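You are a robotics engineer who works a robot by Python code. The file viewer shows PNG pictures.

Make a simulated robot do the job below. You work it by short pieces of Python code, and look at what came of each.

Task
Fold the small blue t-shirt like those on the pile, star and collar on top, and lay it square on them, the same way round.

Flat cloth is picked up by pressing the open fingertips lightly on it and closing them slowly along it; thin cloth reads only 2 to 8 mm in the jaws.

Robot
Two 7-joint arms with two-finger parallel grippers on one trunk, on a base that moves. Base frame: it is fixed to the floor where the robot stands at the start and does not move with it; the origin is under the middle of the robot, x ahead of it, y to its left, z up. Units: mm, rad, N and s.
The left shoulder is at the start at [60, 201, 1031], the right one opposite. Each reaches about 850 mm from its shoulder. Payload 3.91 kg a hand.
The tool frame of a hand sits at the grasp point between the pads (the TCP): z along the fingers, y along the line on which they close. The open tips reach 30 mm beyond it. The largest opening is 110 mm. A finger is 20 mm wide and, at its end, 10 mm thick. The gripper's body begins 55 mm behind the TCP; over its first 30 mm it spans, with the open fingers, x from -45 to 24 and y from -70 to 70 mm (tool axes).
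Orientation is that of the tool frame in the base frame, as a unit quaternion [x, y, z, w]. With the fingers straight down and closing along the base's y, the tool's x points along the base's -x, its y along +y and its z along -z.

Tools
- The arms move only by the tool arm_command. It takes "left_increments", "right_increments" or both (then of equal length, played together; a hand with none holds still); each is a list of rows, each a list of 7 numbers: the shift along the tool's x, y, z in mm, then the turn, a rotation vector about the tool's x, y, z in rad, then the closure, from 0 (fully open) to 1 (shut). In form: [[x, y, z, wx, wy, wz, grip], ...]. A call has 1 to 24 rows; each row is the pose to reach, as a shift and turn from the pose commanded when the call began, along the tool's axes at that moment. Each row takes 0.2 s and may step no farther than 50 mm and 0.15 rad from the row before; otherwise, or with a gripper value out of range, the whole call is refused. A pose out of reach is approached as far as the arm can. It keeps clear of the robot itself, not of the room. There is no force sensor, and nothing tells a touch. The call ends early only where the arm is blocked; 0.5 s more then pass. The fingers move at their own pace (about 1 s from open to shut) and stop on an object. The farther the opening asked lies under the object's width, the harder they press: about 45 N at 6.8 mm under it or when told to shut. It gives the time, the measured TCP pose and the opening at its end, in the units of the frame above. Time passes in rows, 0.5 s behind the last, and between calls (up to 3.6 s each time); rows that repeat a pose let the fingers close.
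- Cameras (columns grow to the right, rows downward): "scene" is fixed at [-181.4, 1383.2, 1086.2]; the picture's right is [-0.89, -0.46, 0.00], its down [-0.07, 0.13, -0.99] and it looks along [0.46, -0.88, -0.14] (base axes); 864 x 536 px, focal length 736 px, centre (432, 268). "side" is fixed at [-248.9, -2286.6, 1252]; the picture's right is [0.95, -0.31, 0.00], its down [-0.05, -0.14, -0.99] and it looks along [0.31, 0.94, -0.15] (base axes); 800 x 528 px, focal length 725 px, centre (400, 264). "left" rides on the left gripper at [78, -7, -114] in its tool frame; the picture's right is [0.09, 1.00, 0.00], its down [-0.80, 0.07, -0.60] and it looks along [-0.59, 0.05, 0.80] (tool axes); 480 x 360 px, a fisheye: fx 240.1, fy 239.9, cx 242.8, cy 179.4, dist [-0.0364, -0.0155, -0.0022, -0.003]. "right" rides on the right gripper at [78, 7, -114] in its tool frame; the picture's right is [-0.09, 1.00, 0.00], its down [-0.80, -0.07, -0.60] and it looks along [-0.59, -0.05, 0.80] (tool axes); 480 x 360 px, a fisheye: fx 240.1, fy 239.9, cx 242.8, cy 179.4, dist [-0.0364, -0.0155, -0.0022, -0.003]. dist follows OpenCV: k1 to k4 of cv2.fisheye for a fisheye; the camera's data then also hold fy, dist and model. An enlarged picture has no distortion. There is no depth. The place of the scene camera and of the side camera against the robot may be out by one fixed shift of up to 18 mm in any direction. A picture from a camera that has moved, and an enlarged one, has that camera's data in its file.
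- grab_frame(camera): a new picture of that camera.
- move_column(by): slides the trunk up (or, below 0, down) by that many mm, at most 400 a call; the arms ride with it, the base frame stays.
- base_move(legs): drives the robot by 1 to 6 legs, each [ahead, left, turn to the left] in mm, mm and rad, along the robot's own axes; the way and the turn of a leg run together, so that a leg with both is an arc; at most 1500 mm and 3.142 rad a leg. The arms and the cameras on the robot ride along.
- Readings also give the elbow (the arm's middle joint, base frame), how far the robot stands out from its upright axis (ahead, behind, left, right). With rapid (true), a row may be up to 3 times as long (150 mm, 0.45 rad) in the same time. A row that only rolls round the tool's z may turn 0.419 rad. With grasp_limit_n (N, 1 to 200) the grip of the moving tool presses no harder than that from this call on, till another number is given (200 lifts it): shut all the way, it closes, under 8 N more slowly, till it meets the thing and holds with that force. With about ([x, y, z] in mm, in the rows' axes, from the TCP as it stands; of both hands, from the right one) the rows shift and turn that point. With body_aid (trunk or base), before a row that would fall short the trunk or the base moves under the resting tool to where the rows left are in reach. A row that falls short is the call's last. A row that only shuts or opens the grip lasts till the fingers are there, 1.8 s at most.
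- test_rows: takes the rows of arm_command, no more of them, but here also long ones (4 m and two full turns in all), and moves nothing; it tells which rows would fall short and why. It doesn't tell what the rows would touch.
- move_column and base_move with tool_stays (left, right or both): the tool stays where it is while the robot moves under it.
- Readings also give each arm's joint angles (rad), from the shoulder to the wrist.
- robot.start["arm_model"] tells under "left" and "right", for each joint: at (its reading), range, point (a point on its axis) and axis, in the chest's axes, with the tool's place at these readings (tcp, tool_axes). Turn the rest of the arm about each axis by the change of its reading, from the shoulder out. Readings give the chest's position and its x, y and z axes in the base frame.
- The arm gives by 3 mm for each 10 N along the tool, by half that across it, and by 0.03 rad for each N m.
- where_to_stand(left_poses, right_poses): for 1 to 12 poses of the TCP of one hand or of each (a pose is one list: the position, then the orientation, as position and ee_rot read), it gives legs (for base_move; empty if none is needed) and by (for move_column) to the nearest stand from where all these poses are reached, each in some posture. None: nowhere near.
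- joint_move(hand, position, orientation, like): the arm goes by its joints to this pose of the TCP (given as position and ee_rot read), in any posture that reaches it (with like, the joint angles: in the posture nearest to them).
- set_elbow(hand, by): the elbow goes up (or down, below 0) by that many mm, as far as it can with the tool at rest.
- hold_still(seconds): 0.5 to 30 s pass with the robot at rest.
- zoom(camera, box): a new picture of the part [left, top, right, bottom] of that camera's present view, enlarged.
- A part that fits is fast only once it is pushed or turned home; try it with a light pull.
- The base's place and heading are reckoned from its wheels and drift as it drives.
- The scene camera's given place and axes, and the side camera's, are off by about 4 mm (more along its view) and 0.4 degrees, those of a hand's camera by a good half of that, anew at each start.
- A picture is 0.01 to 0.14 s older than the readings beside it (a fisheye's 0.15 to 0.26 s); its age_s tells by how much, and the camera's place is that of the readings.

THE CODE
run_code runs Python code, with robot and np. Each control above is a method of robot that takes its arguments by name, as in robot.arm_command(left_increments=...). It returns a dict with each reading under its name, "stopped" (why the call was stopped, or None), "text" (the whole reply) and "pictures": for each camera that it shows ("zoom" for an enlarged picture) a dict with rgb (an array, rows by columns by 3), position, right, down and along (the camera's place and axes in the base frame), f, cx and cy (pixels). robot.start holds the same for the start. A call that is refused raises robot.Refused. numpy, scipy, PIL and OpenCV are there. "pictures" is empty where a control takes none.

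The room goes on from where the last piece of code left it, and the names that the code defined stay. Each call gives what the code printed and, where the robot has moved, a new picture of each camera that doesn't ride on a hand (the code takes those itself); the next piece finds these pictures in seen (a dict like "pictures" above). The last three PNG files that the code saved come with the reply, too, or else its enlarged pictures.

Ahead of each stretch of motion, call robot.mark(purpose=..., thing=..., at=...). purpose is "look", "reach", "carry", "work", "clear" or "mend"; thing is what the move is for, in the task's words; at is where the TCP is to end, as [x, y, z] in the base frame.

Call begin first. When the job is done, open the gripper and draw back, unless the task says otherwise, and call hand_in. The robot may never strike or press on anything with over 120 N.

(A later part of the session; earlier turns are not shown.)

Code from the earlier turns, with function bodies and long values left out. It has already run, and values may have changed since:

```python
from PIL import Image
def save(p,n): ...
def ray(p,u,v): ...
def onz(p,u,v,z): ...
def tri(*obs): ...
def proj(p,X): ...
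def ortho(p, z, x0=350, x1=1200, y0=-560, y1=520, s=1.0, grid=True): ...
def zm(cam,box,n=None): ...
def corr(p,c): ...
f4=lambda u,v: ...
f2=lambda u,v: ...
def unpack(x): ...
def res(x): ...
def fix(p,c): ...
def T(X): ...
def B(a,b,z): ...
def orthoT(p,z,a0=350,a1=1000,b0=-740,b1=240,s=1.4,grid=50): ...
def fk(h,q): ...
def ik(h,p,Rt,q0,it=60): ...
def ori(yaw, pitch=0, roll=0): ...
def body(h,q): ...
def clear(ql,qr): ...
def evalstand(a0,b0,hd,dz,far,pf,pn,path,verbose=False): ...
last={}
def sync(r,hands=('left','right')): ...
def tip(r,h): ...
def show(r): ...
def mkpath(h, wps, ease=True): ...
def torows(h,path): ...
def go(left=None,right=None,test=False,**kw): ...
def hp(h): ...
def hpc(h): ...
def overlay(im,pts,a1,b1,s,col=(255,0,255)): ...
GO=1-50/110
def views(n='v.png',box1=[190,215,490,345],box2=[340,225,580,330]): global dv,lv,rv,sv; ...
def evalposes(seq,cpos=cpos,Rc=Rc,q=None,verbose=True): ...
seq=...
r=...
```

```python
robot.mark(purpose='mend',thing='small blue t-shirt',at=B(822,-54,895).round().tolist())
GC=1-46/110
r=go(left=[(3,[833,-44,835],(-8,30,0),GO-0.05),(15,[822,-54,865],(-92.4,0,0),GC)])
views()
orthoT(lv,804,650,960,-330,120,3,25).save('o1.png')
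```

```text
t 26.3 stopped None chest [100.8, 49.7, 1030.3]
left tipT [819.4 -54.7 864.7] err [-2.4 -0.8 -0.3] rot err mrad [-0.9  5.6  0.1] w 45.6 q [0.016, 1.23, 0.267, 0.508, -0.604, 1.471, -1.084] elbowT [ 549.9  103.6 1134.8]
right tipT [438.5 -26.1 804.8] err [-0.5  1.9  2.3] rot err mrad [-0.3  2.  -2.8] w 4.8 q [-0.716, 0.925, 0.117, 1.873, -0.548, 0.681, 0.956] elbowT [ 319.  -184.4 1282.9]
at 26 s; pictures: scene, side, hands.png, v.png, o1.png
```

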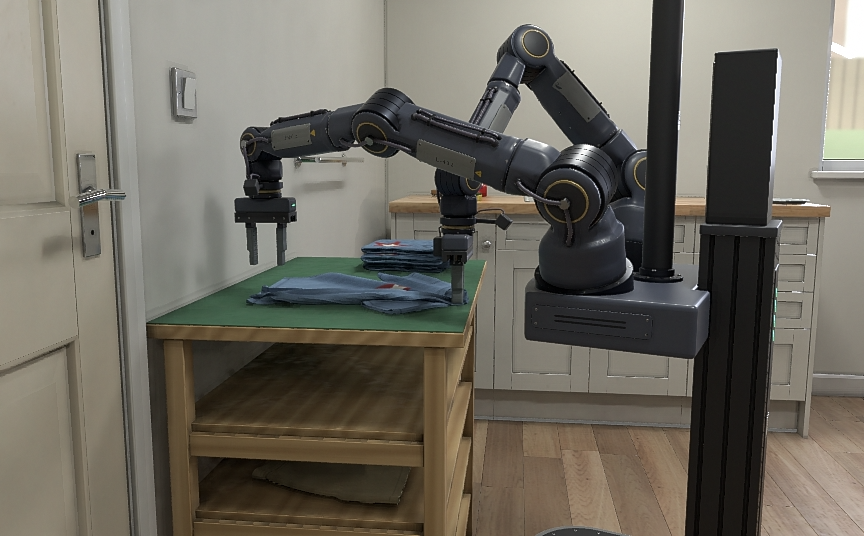

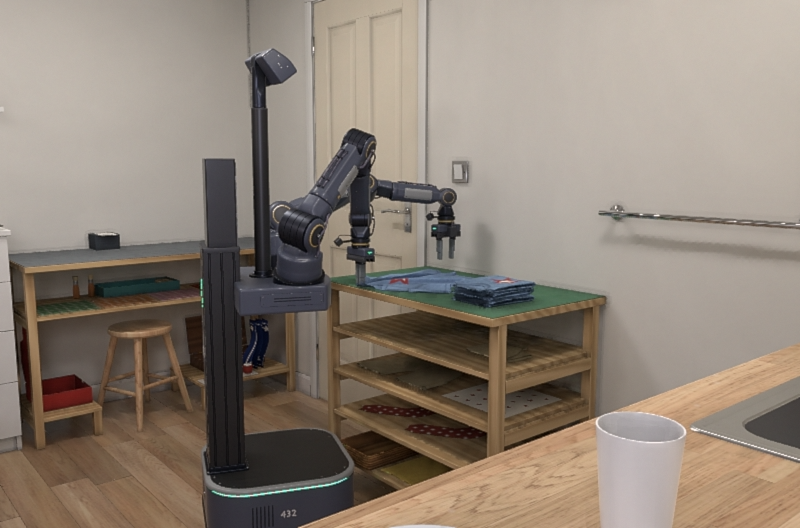

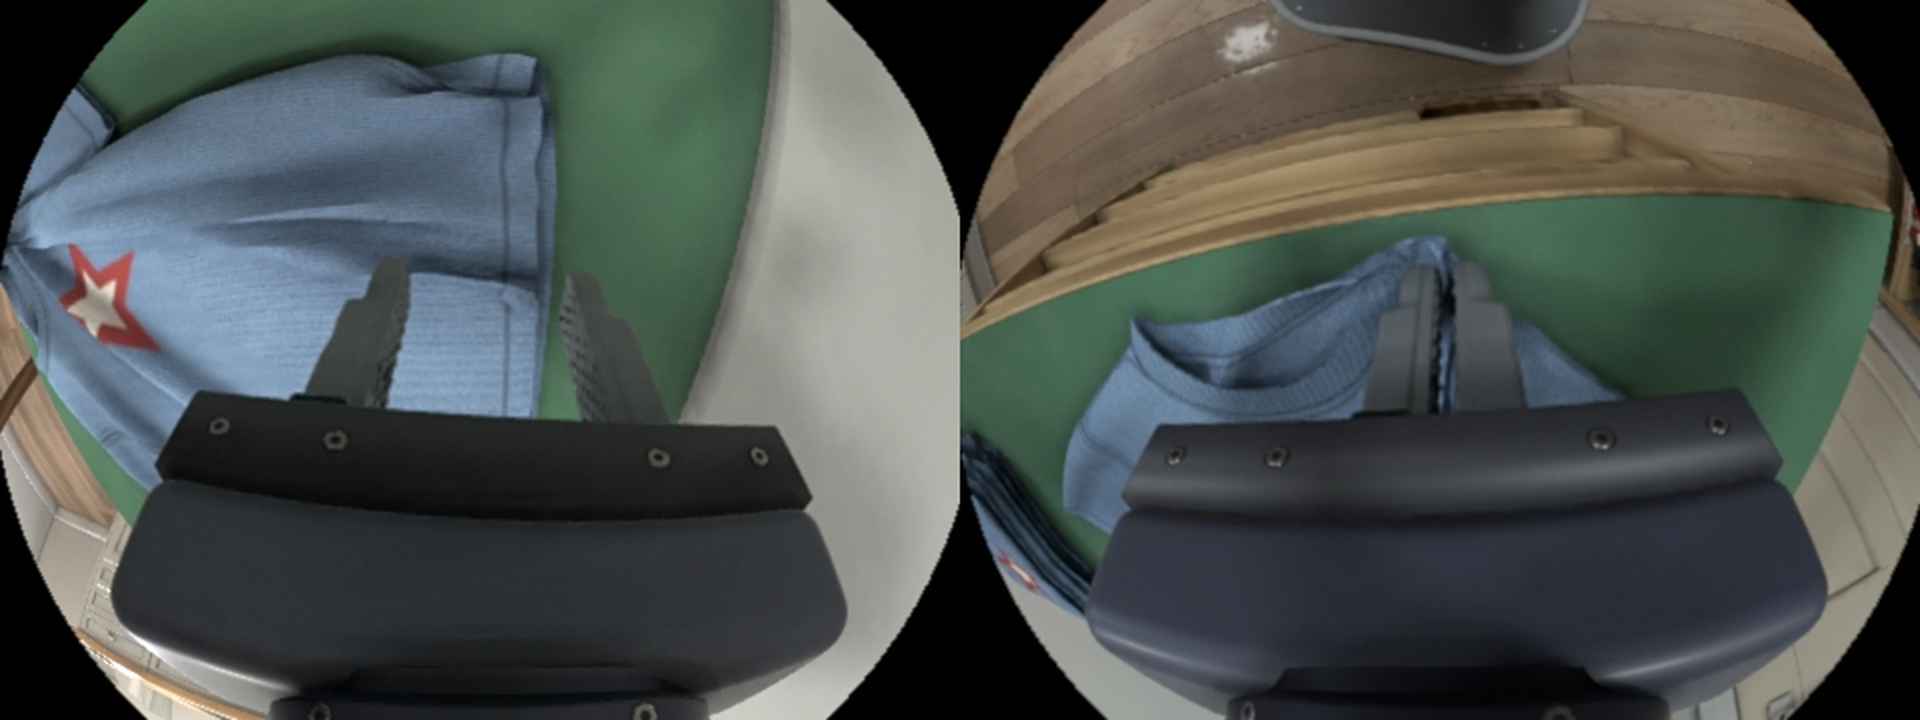

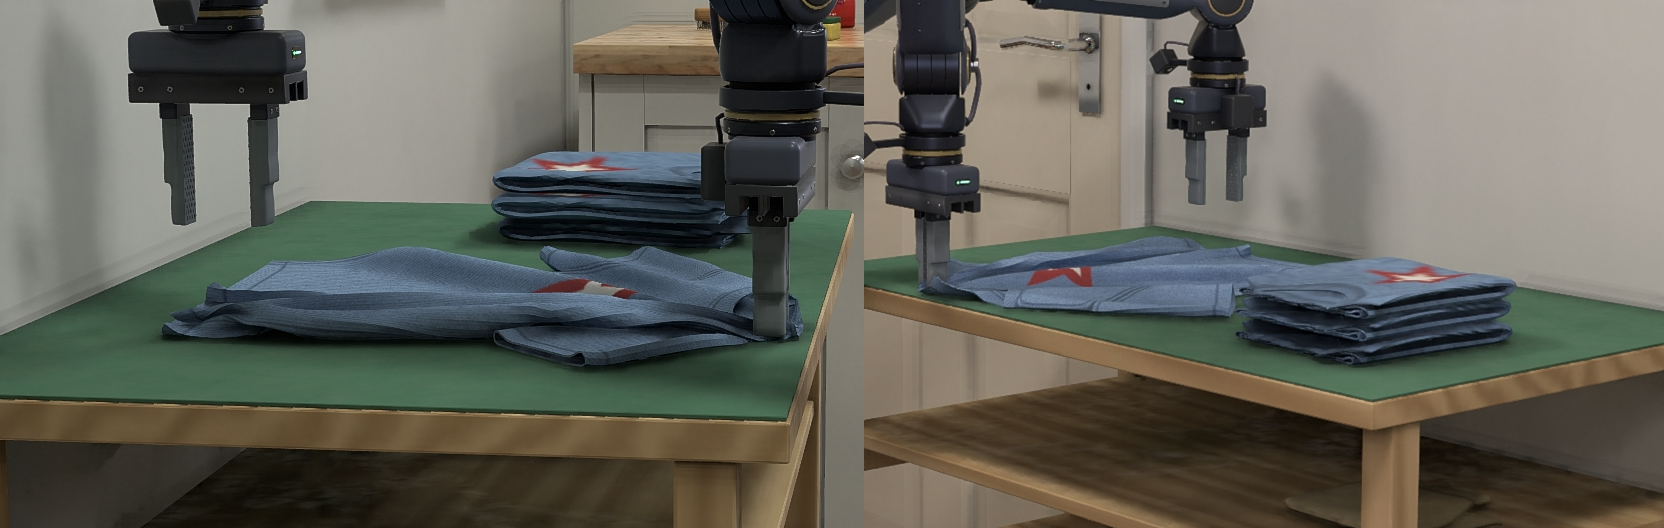

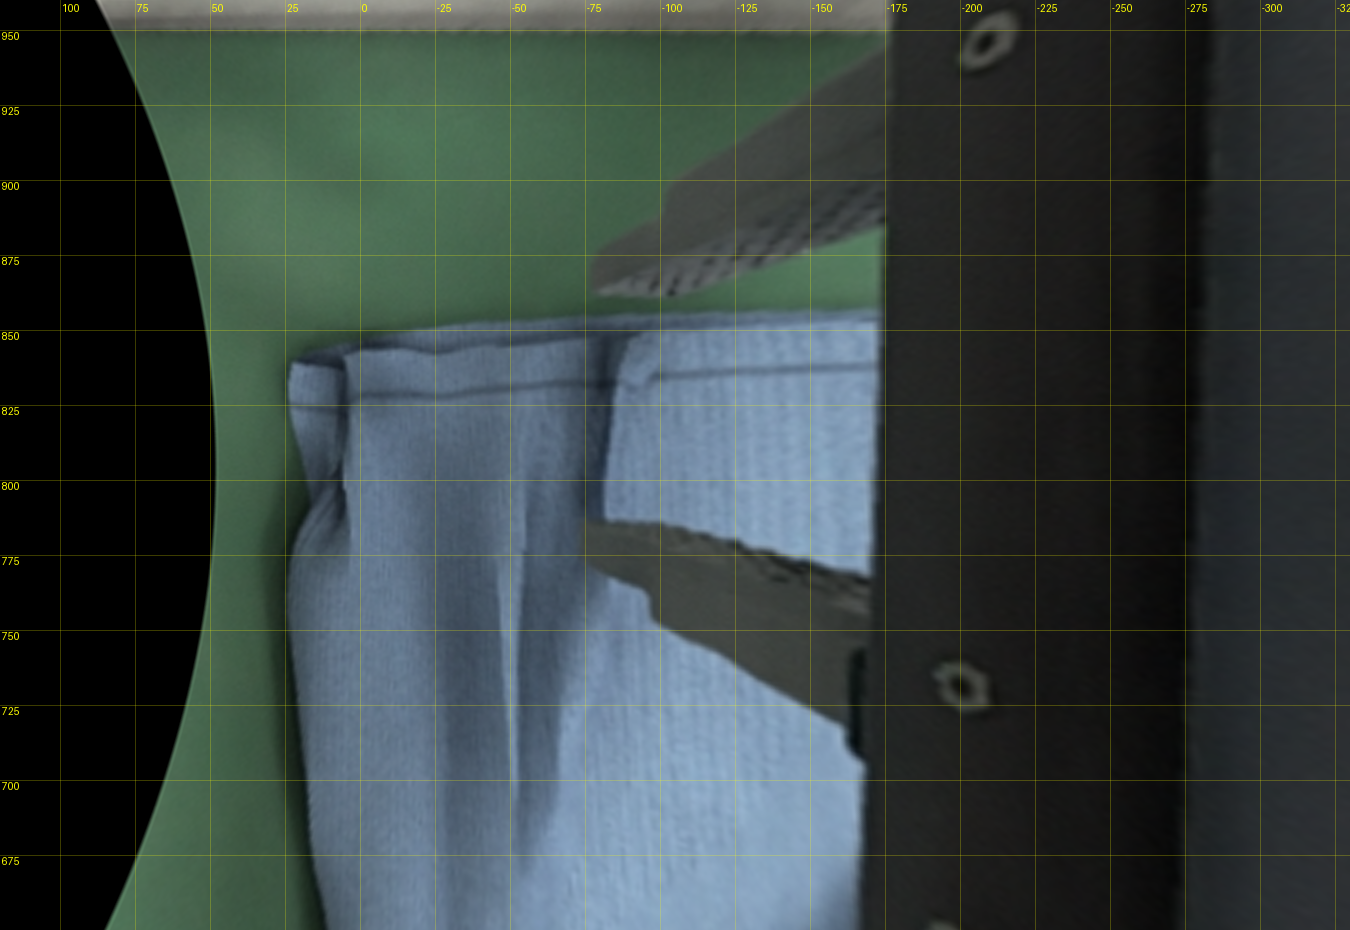

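```python
print('right hem corner',T(onz(sv,272,263,803)))
robot.mark(purpose='reach',thing='small blue t-shirt',at=B(830,-52,829).round().tolist())
wp=[(7,[831,-51,798.5],(-89,0,-3.2),GC)]
go(left=wp,test=True)
r=go(left=wp)
views()
e1=zm('scene',[215,260,305,320],'e1.png')
```

```text
right hem corner [ 857.4 -271.9  803. ]
every row is in reach
t 28.1 stopped None chest [100.4, 49.3, 1030.4]
left tipT [829.  -51.4 801.5] err [-2.  -0.4  3. ] rot err mrad [ 1.2 -2.3 -6. ] w 45.6 q [0.038, 1.428, 0.255, 0.279, -0.585, 1.51, -1.115] elbowT [ 558.7   83.3 1073.6]
right tipT [438.2 -26.3 804.9] err [-0.8  1.6  2.4] rot err mrad [-0.3  2.  -2.8] w 4.8 q [-0.716, 0.927, 0.117, 1.873, -0.55, 0.681, 0.956] elbowT [ 319.  -184.4 1282.9]
at 28 s; pictures: scene, side, hands.png, v.png, e1.png
```

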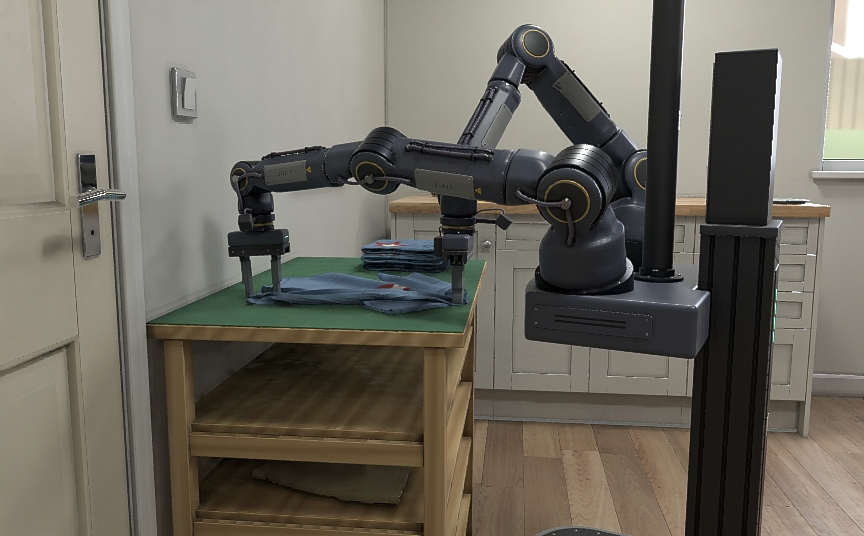

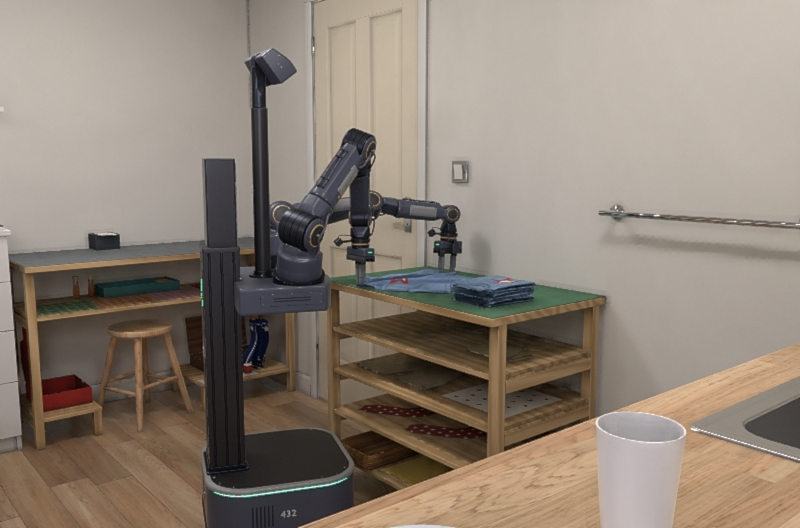

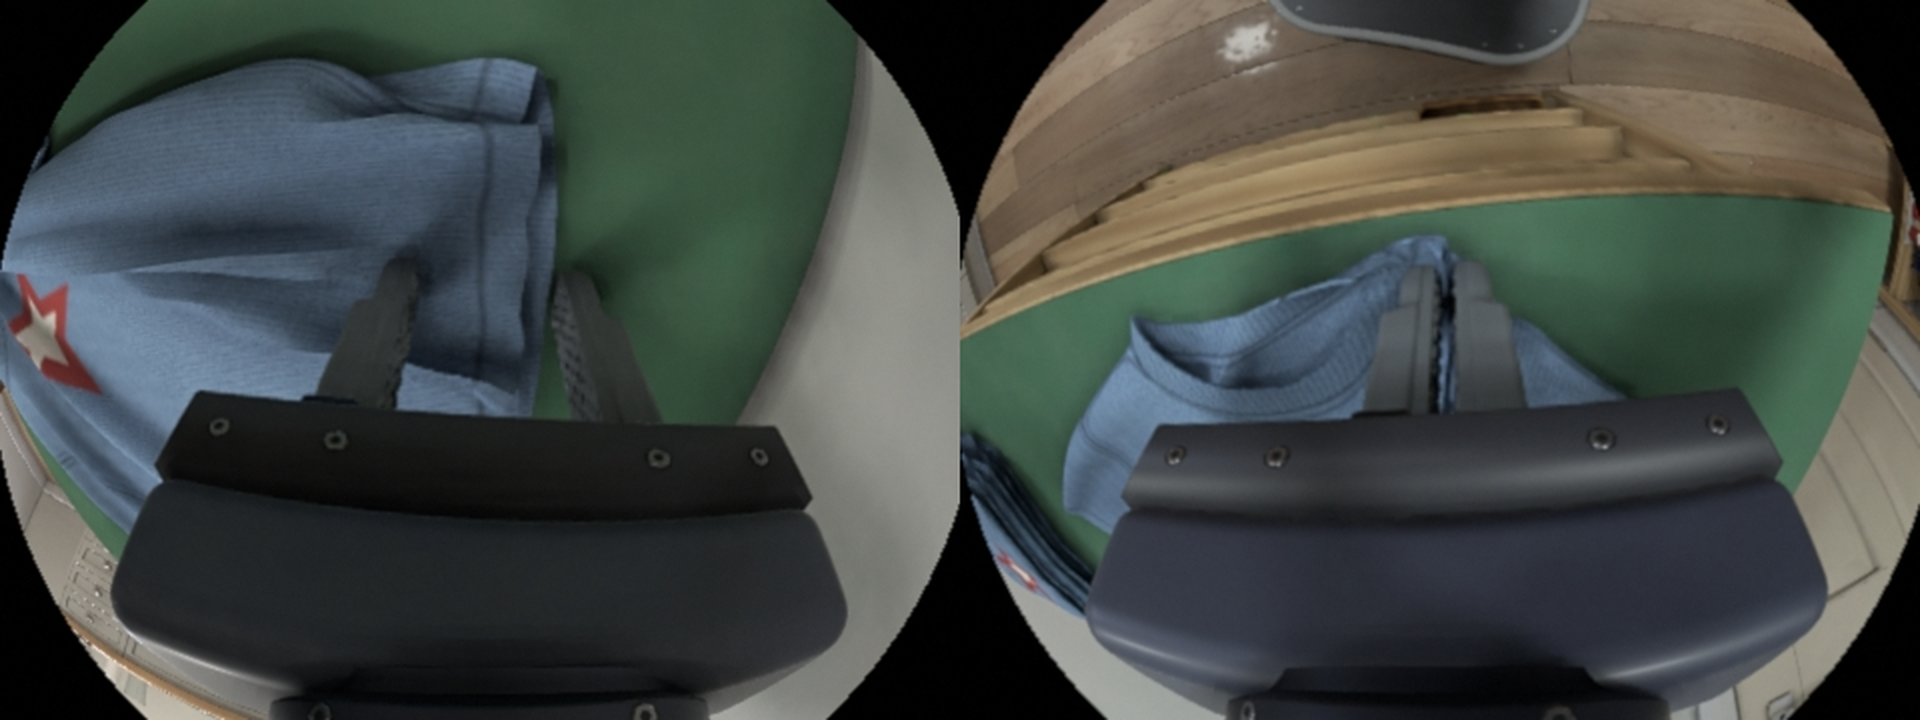

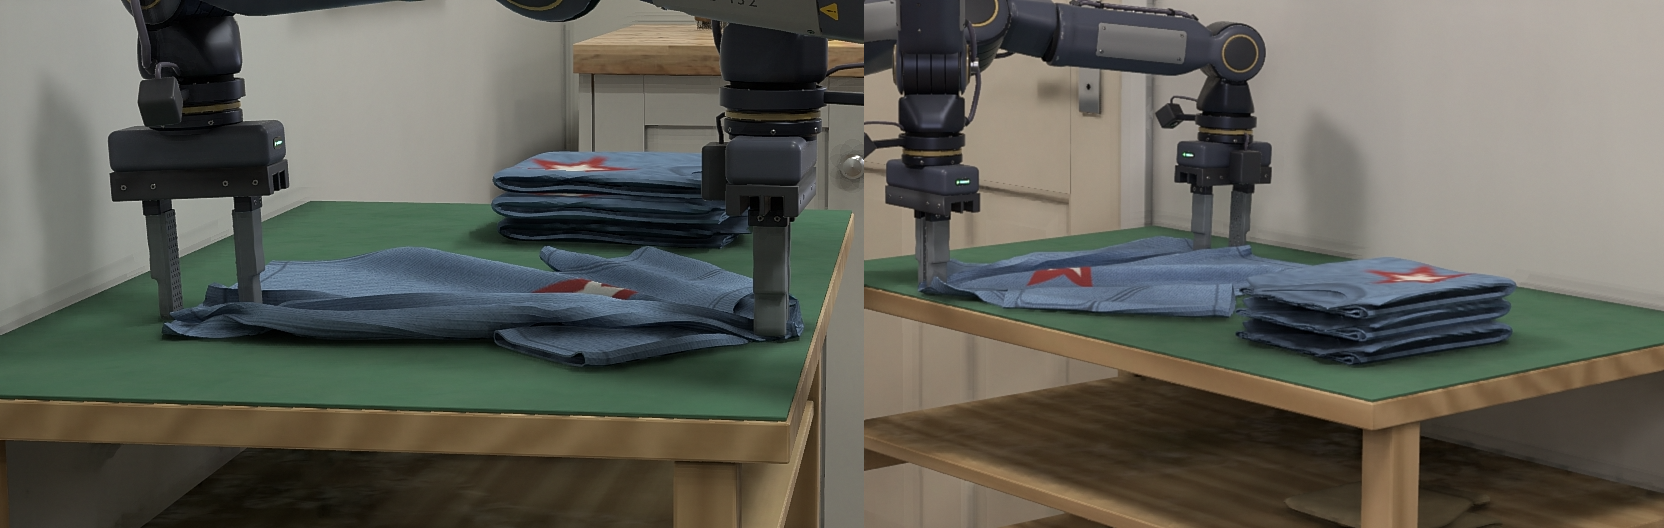

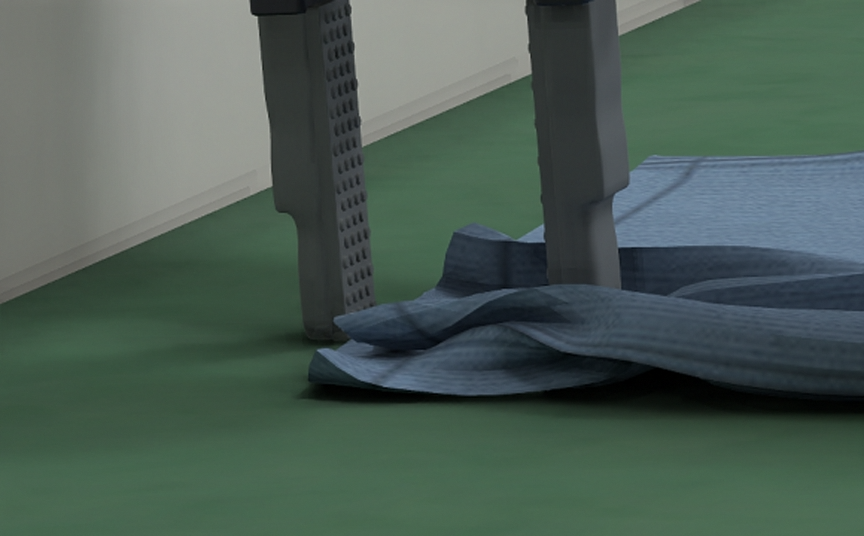

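```python
robot.mark(purpose='work',thing='small blue t-shirt',at=B(815,-52,829).round().tolist())
r=go(left=[(5,[821,-51.2,798.6],(-89,0,-5),1-26/110),(10,[811.5,-51.4,798.4],(-89,0,-6.5),1-7/110),(12,[811,-51.4,798.8],(-89,0,-6.5),1)])
views()
e1=zm('scene',[215,260,305,320],'e1.png')
```

```text
t 31.2 stopped None chest [100.6, 49.7, 1030.4]
left tipT [812.1 -51.5 801.7] err [0.9 0.  2.9] rot err mrad [-1.1 -5.5  1.9] w 3.3 q [0.051, 1.381, 0.265, 0.384, -0.565, 1.51, -1.079] elbowT [ 560.7   90.7 1084.4]
right tipT [438.3 -26.2 804.9] err [-0.6  1.8  2.4] rot err mrad [-0.3  2.  -2.8] w 4.8 q [-0.716, 0.927, 0.117, 1.873, -0.548, 0.681, 0.956] elbowT [ 319.  -184.4 1282.9]
at 31 s; pictures: scene, side, hands.png, v.png, e1.png
```

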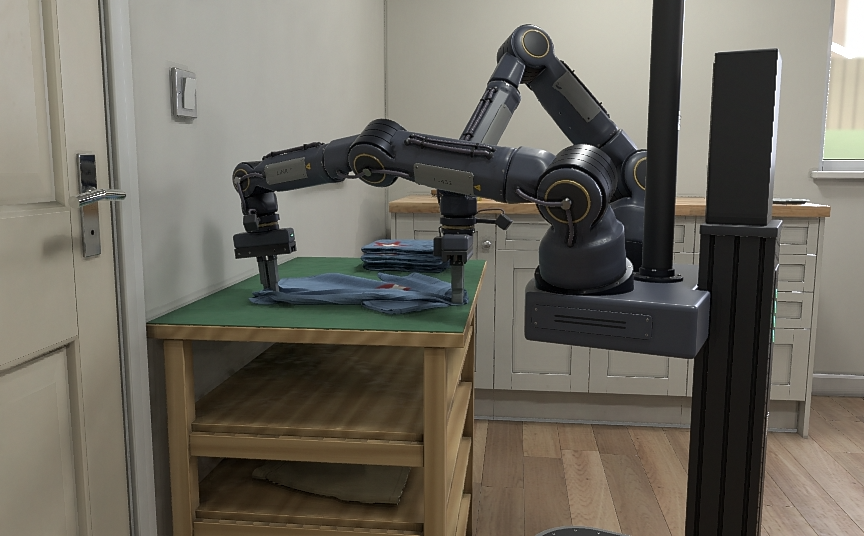

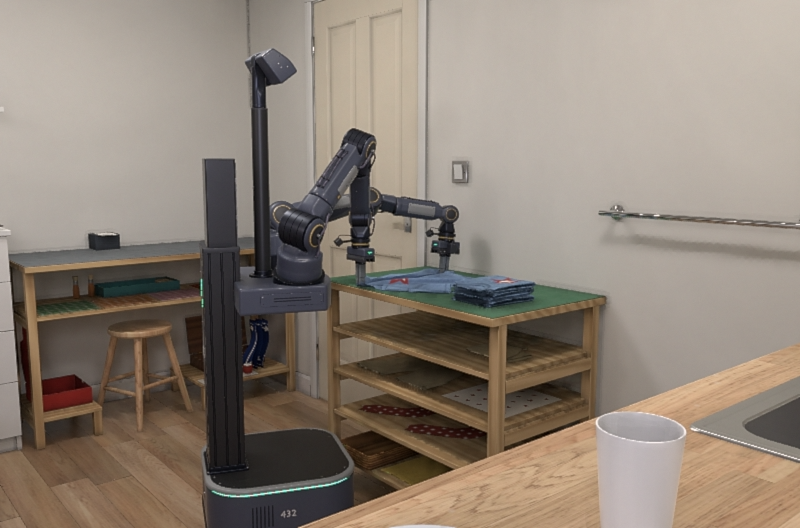

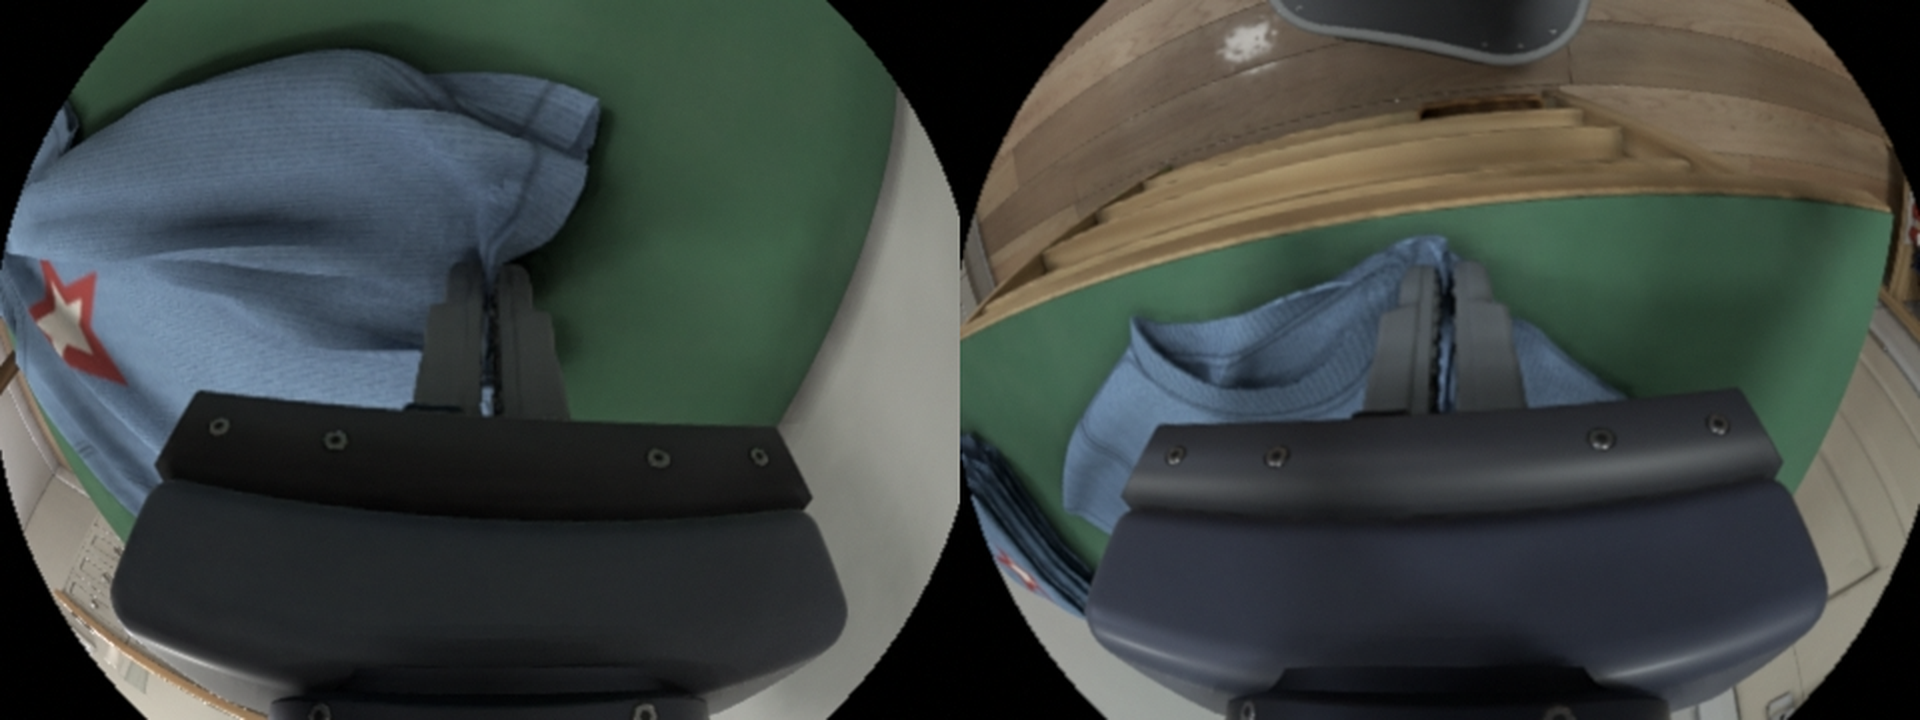

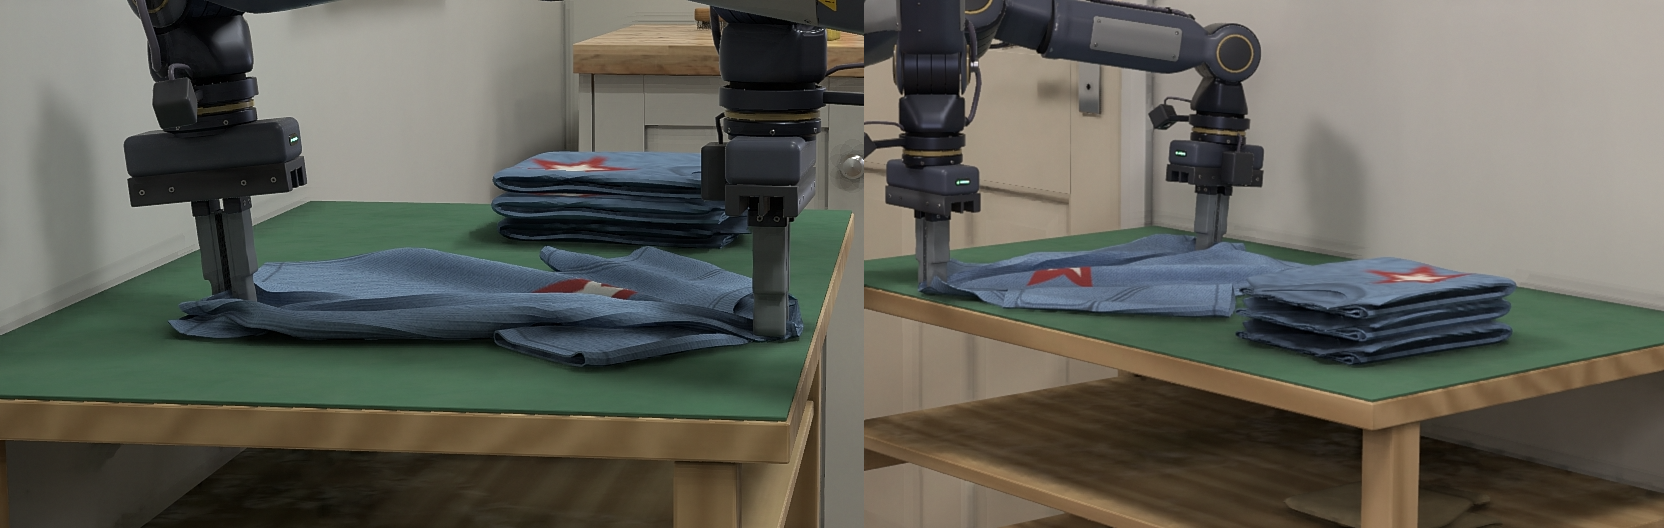

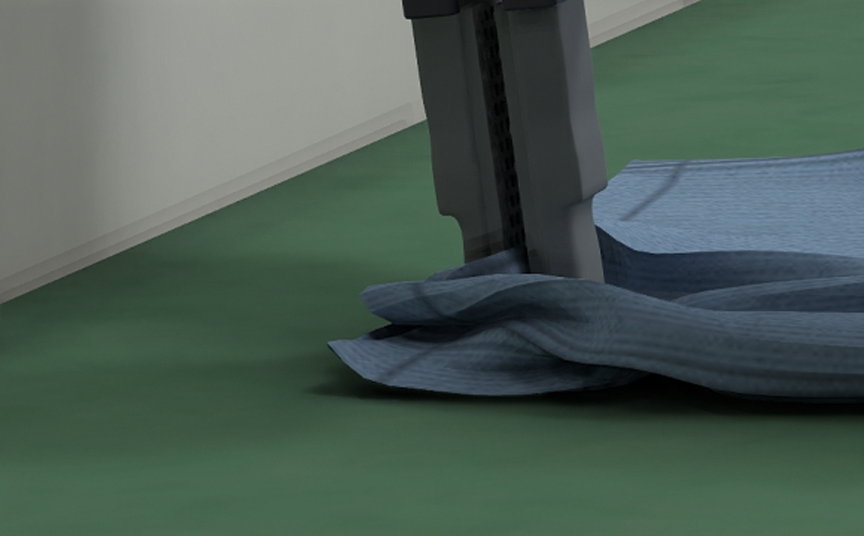

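```python
robot.mark(purpose='work',thing='small blue t-shirt',at=B(815,-90,915).round().tolist())
r=go(left=[(8,[814,-92,885],(-90,4,5),1)],right=[(8,[438,-68,890],(-2.4,0,2),1)])
views(box1=[190,190,490,345],box2=[340,215,580,330])
e1=zm('scene',[200,225,340,320],'e1.png')
```

```text
t 33.2 stopped None chest [100.6, 49.3, 1030.3]
left tipT [810.2 -92.4 884.7] err [-3.8 -0.4 -0.3] rot err mrad [-1.1 -0.7 -1.1] w 3.3 q [-0.021, 1.133, 0.262, 0.686, -0.585, 1.306, -0.949] elbowT [ 539.1  106.2 1165.5]
right tipT [438.9 -67.4 891.1] err [1.1 0.5 1.1] rot err mrad [ 0.5  6.5 -0.7] w 4.7 q [-0.595, 0.668, 0.199, 1.897, -0.445, 0.88, 0.778] elbowT [ 259.9 -244.2 1319. ]
at 34 s; pictures: scene, side, hands.png, v.png, e1.png
```

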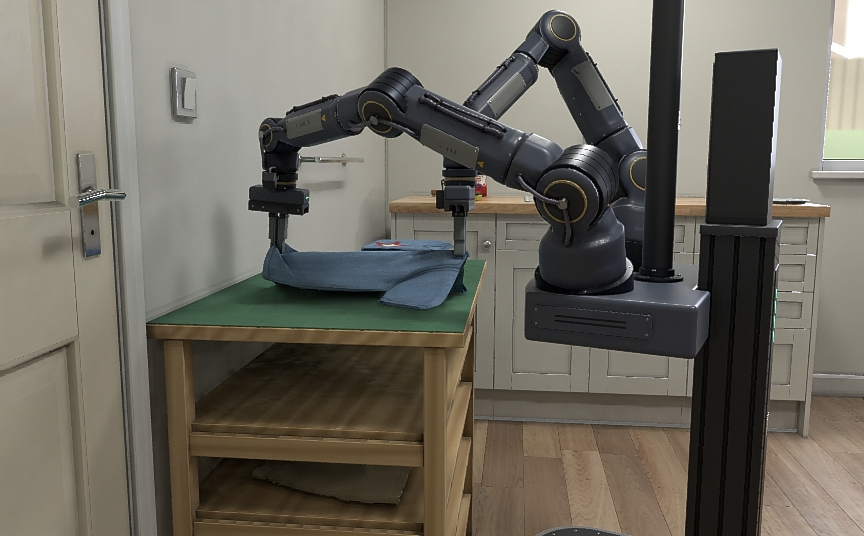

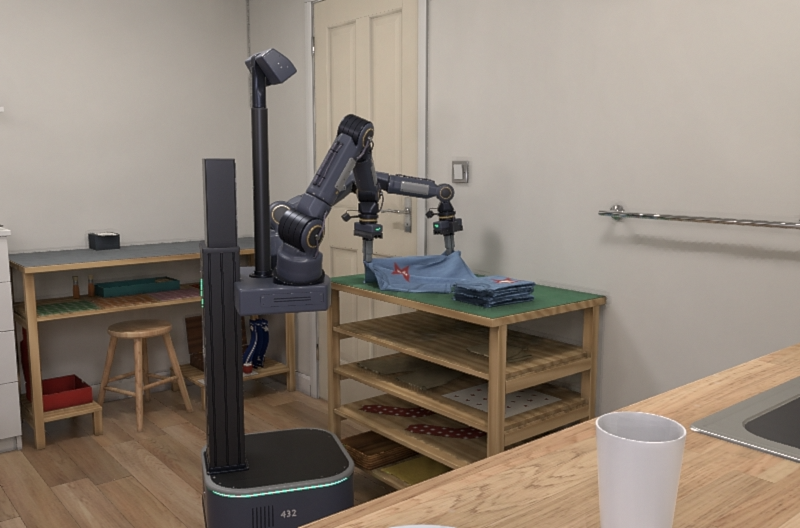

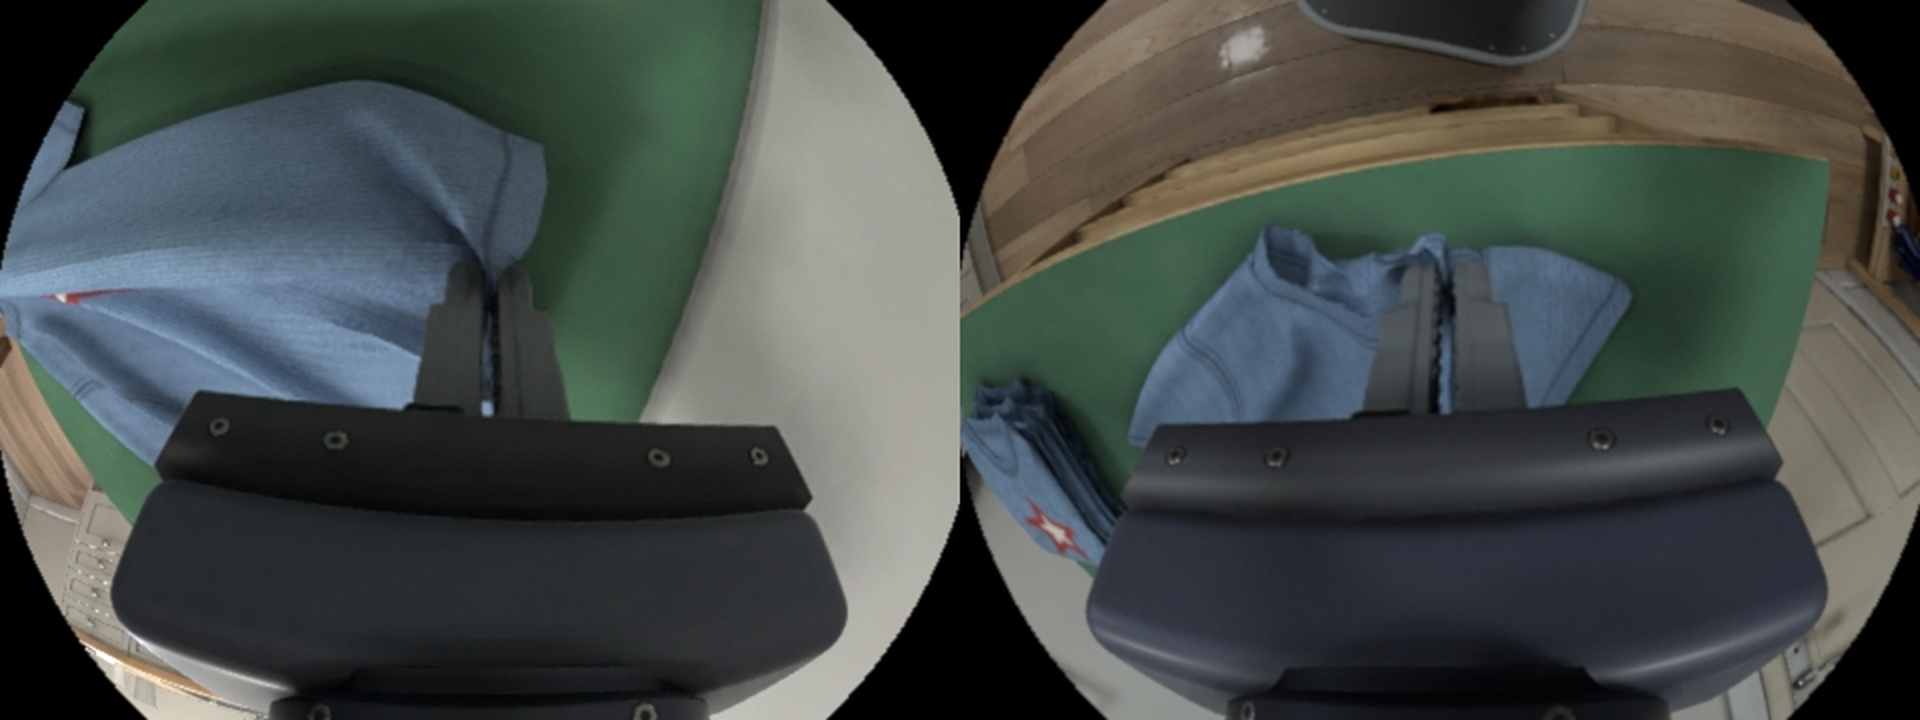

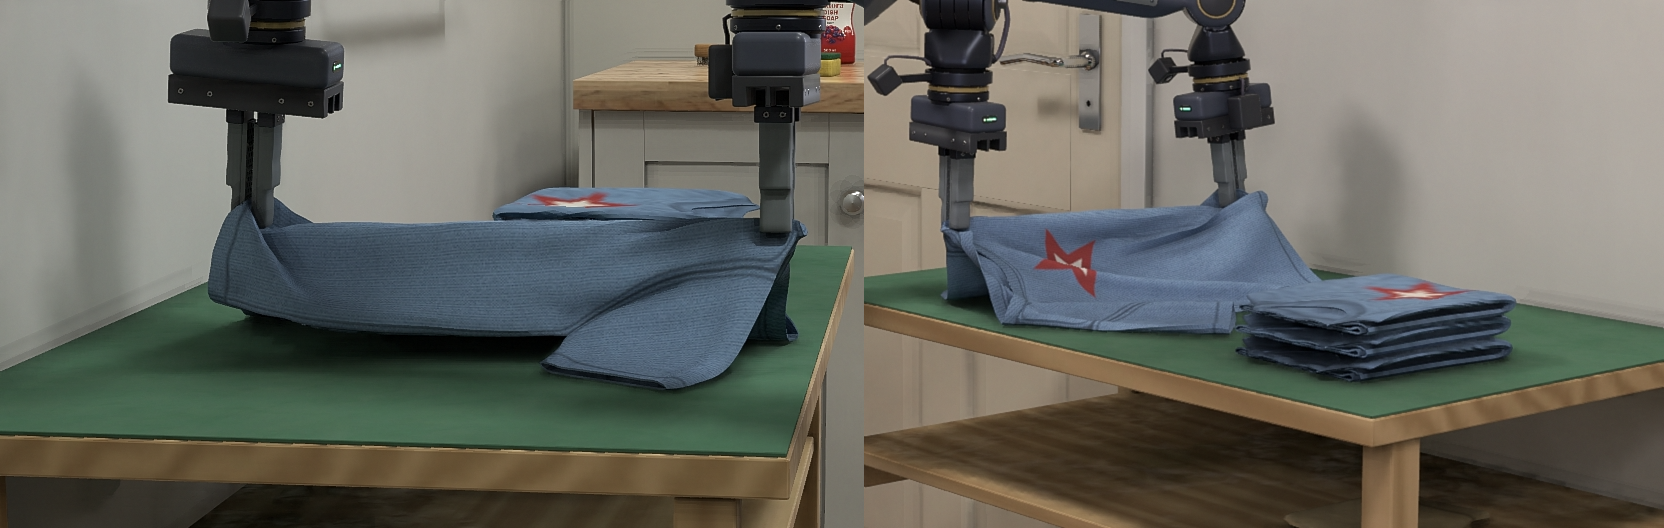

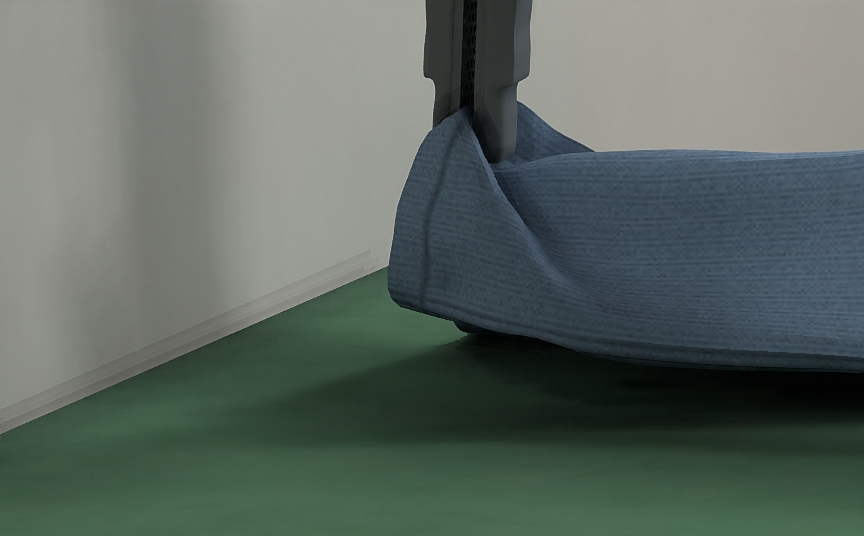

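```python
robot.mark(purpose='work',thing='small blue t-shirt',at=B(812,-135,985).round().tolist())
wl=[(9,[812,-148,958],(-91,30,5),1)];wr=[(9,[439,-122,975],(-2.4,0,0),1)]
go(left=wl,right=wr,test=True)
r=go(left=wl,right=wr)
views(box1=[190,170,490,345],box2=[340,200,580,330])
```

```text
every row is in reach
t 36.0 stopped None chest [100.6, 49.3, 1030.7]
left tipT [ 809.2 -149.4  959.1] err [-2.8 -1.3  1.1] rot err mrad [-2.1 -0.5  0.5] w 3.3 q [0.119, 1.047, 0.538, 0.74, -0.396, 1.168, -1.07] elbowT [ 537.5  154.4 1178.4]
right tipT [ 442.2 -120.3  976.5] err [3.2 1.6 1.5] rot err mrad [2.  0.3 1.2] w 4.7 q [-0.529, 0.459, 0.22, 1.826, -0.389, 1.141, 0.621] elbowT [ 199.6 -277.4 1341.3]
at 37 s; pictures: scene, side, hands.png, v.png
```

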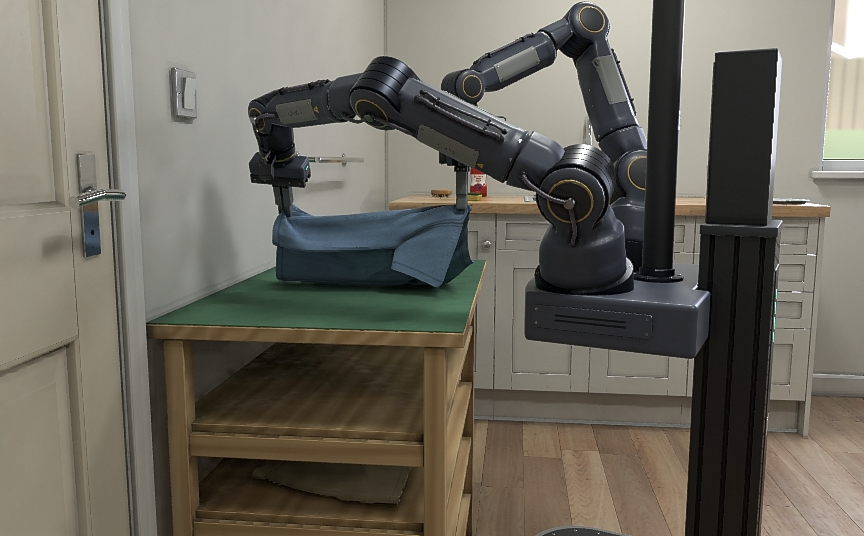

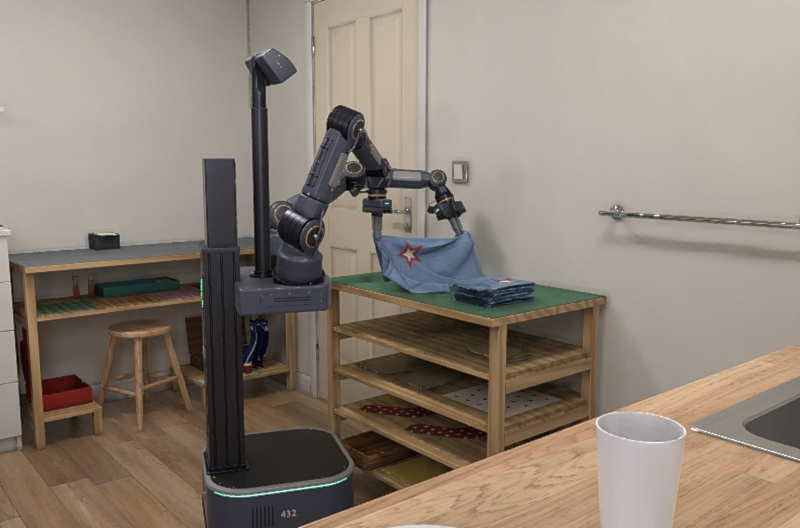

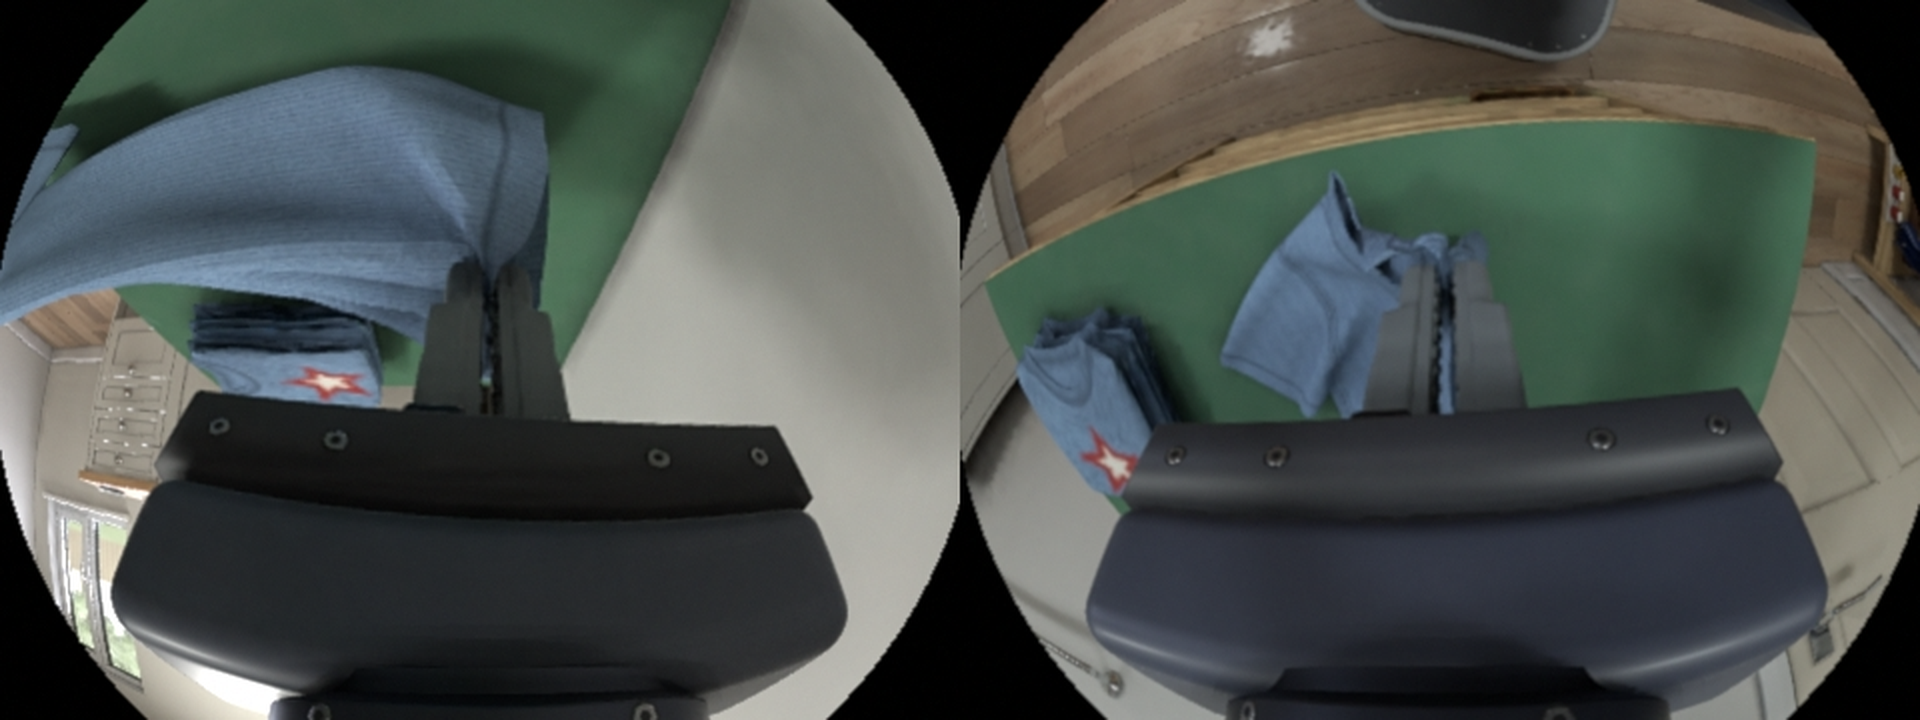

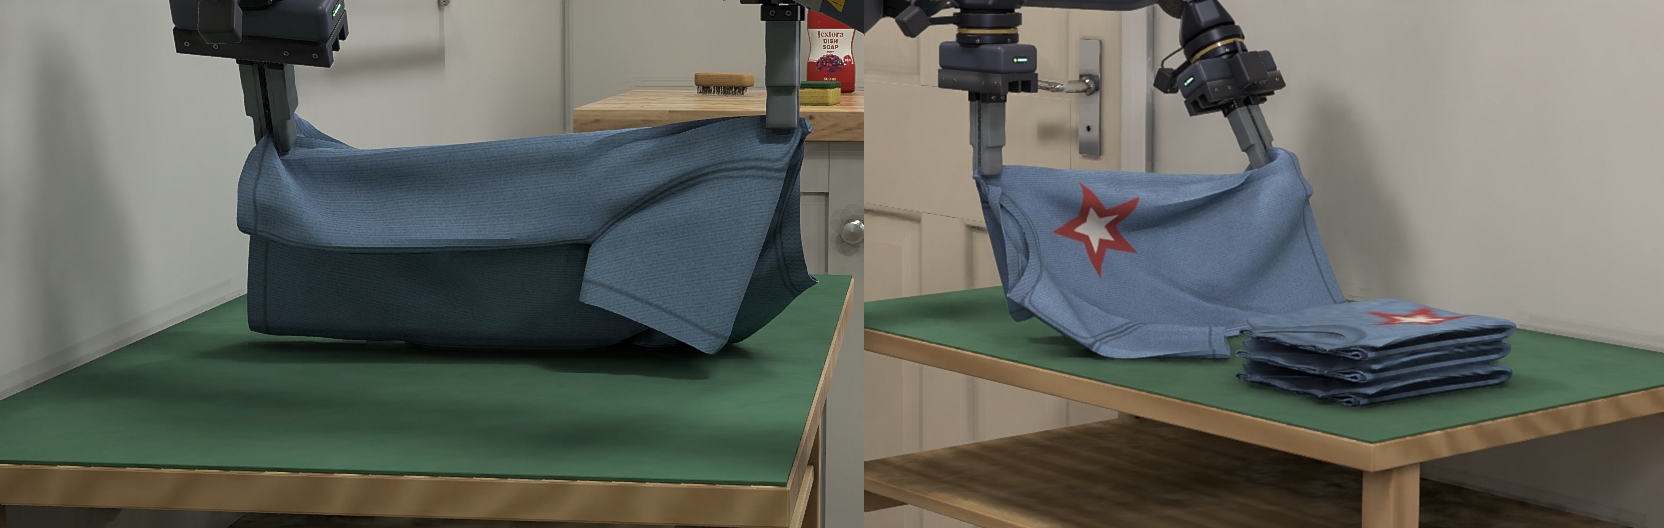

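```python
def TT(*o):
    X,e=tri(*o);return T(X),e
print('flap hem corner',TT((sv,239,229),(lv,272,56)))
print('sleeve low corner',TT((sv,581,300),(lv,38,63)))
print('sleeve tip',TT((sv,713,355),(lv,38,63)))
print('sleeve tip r',TT((sv,713,355),(rv,(1478-960)/2,234/2)))
print('flap mid',TT((sv,330,247),(lv,175,33)))
print('right sleeve', T(onz(rv,(1222-960)/2,362/2,802)),T(onz(rv,(1308-960)/2,415/2,802)))
Image.fromarray(lv['rgb'][0:230,0:330]).resize((1320,920),Image.BICUBIC).save('l.png')
```

```text
flap hem corner (array([ 832.4, -120. ,  899.7]), [1.6, 1.6])
sleeve low corner (array([ 579.9, -111.6,  854.5]), [0.2, 0.2])
sleeve tip (array([ 497.9, -148.5,  800. ]), [12.9, 12.9])
sleeve tip r (array([ 484.7, -104.6,  818. ]), [0.7, 0.7])
flap mid (array([ 760.4, -103.7,  889.3]), [1.5, 1.5])
right sleeve [ 574.7 -342.   802. ] [ 645.4 -277.5  802. ]
at 37 s; pictures: l.png
```

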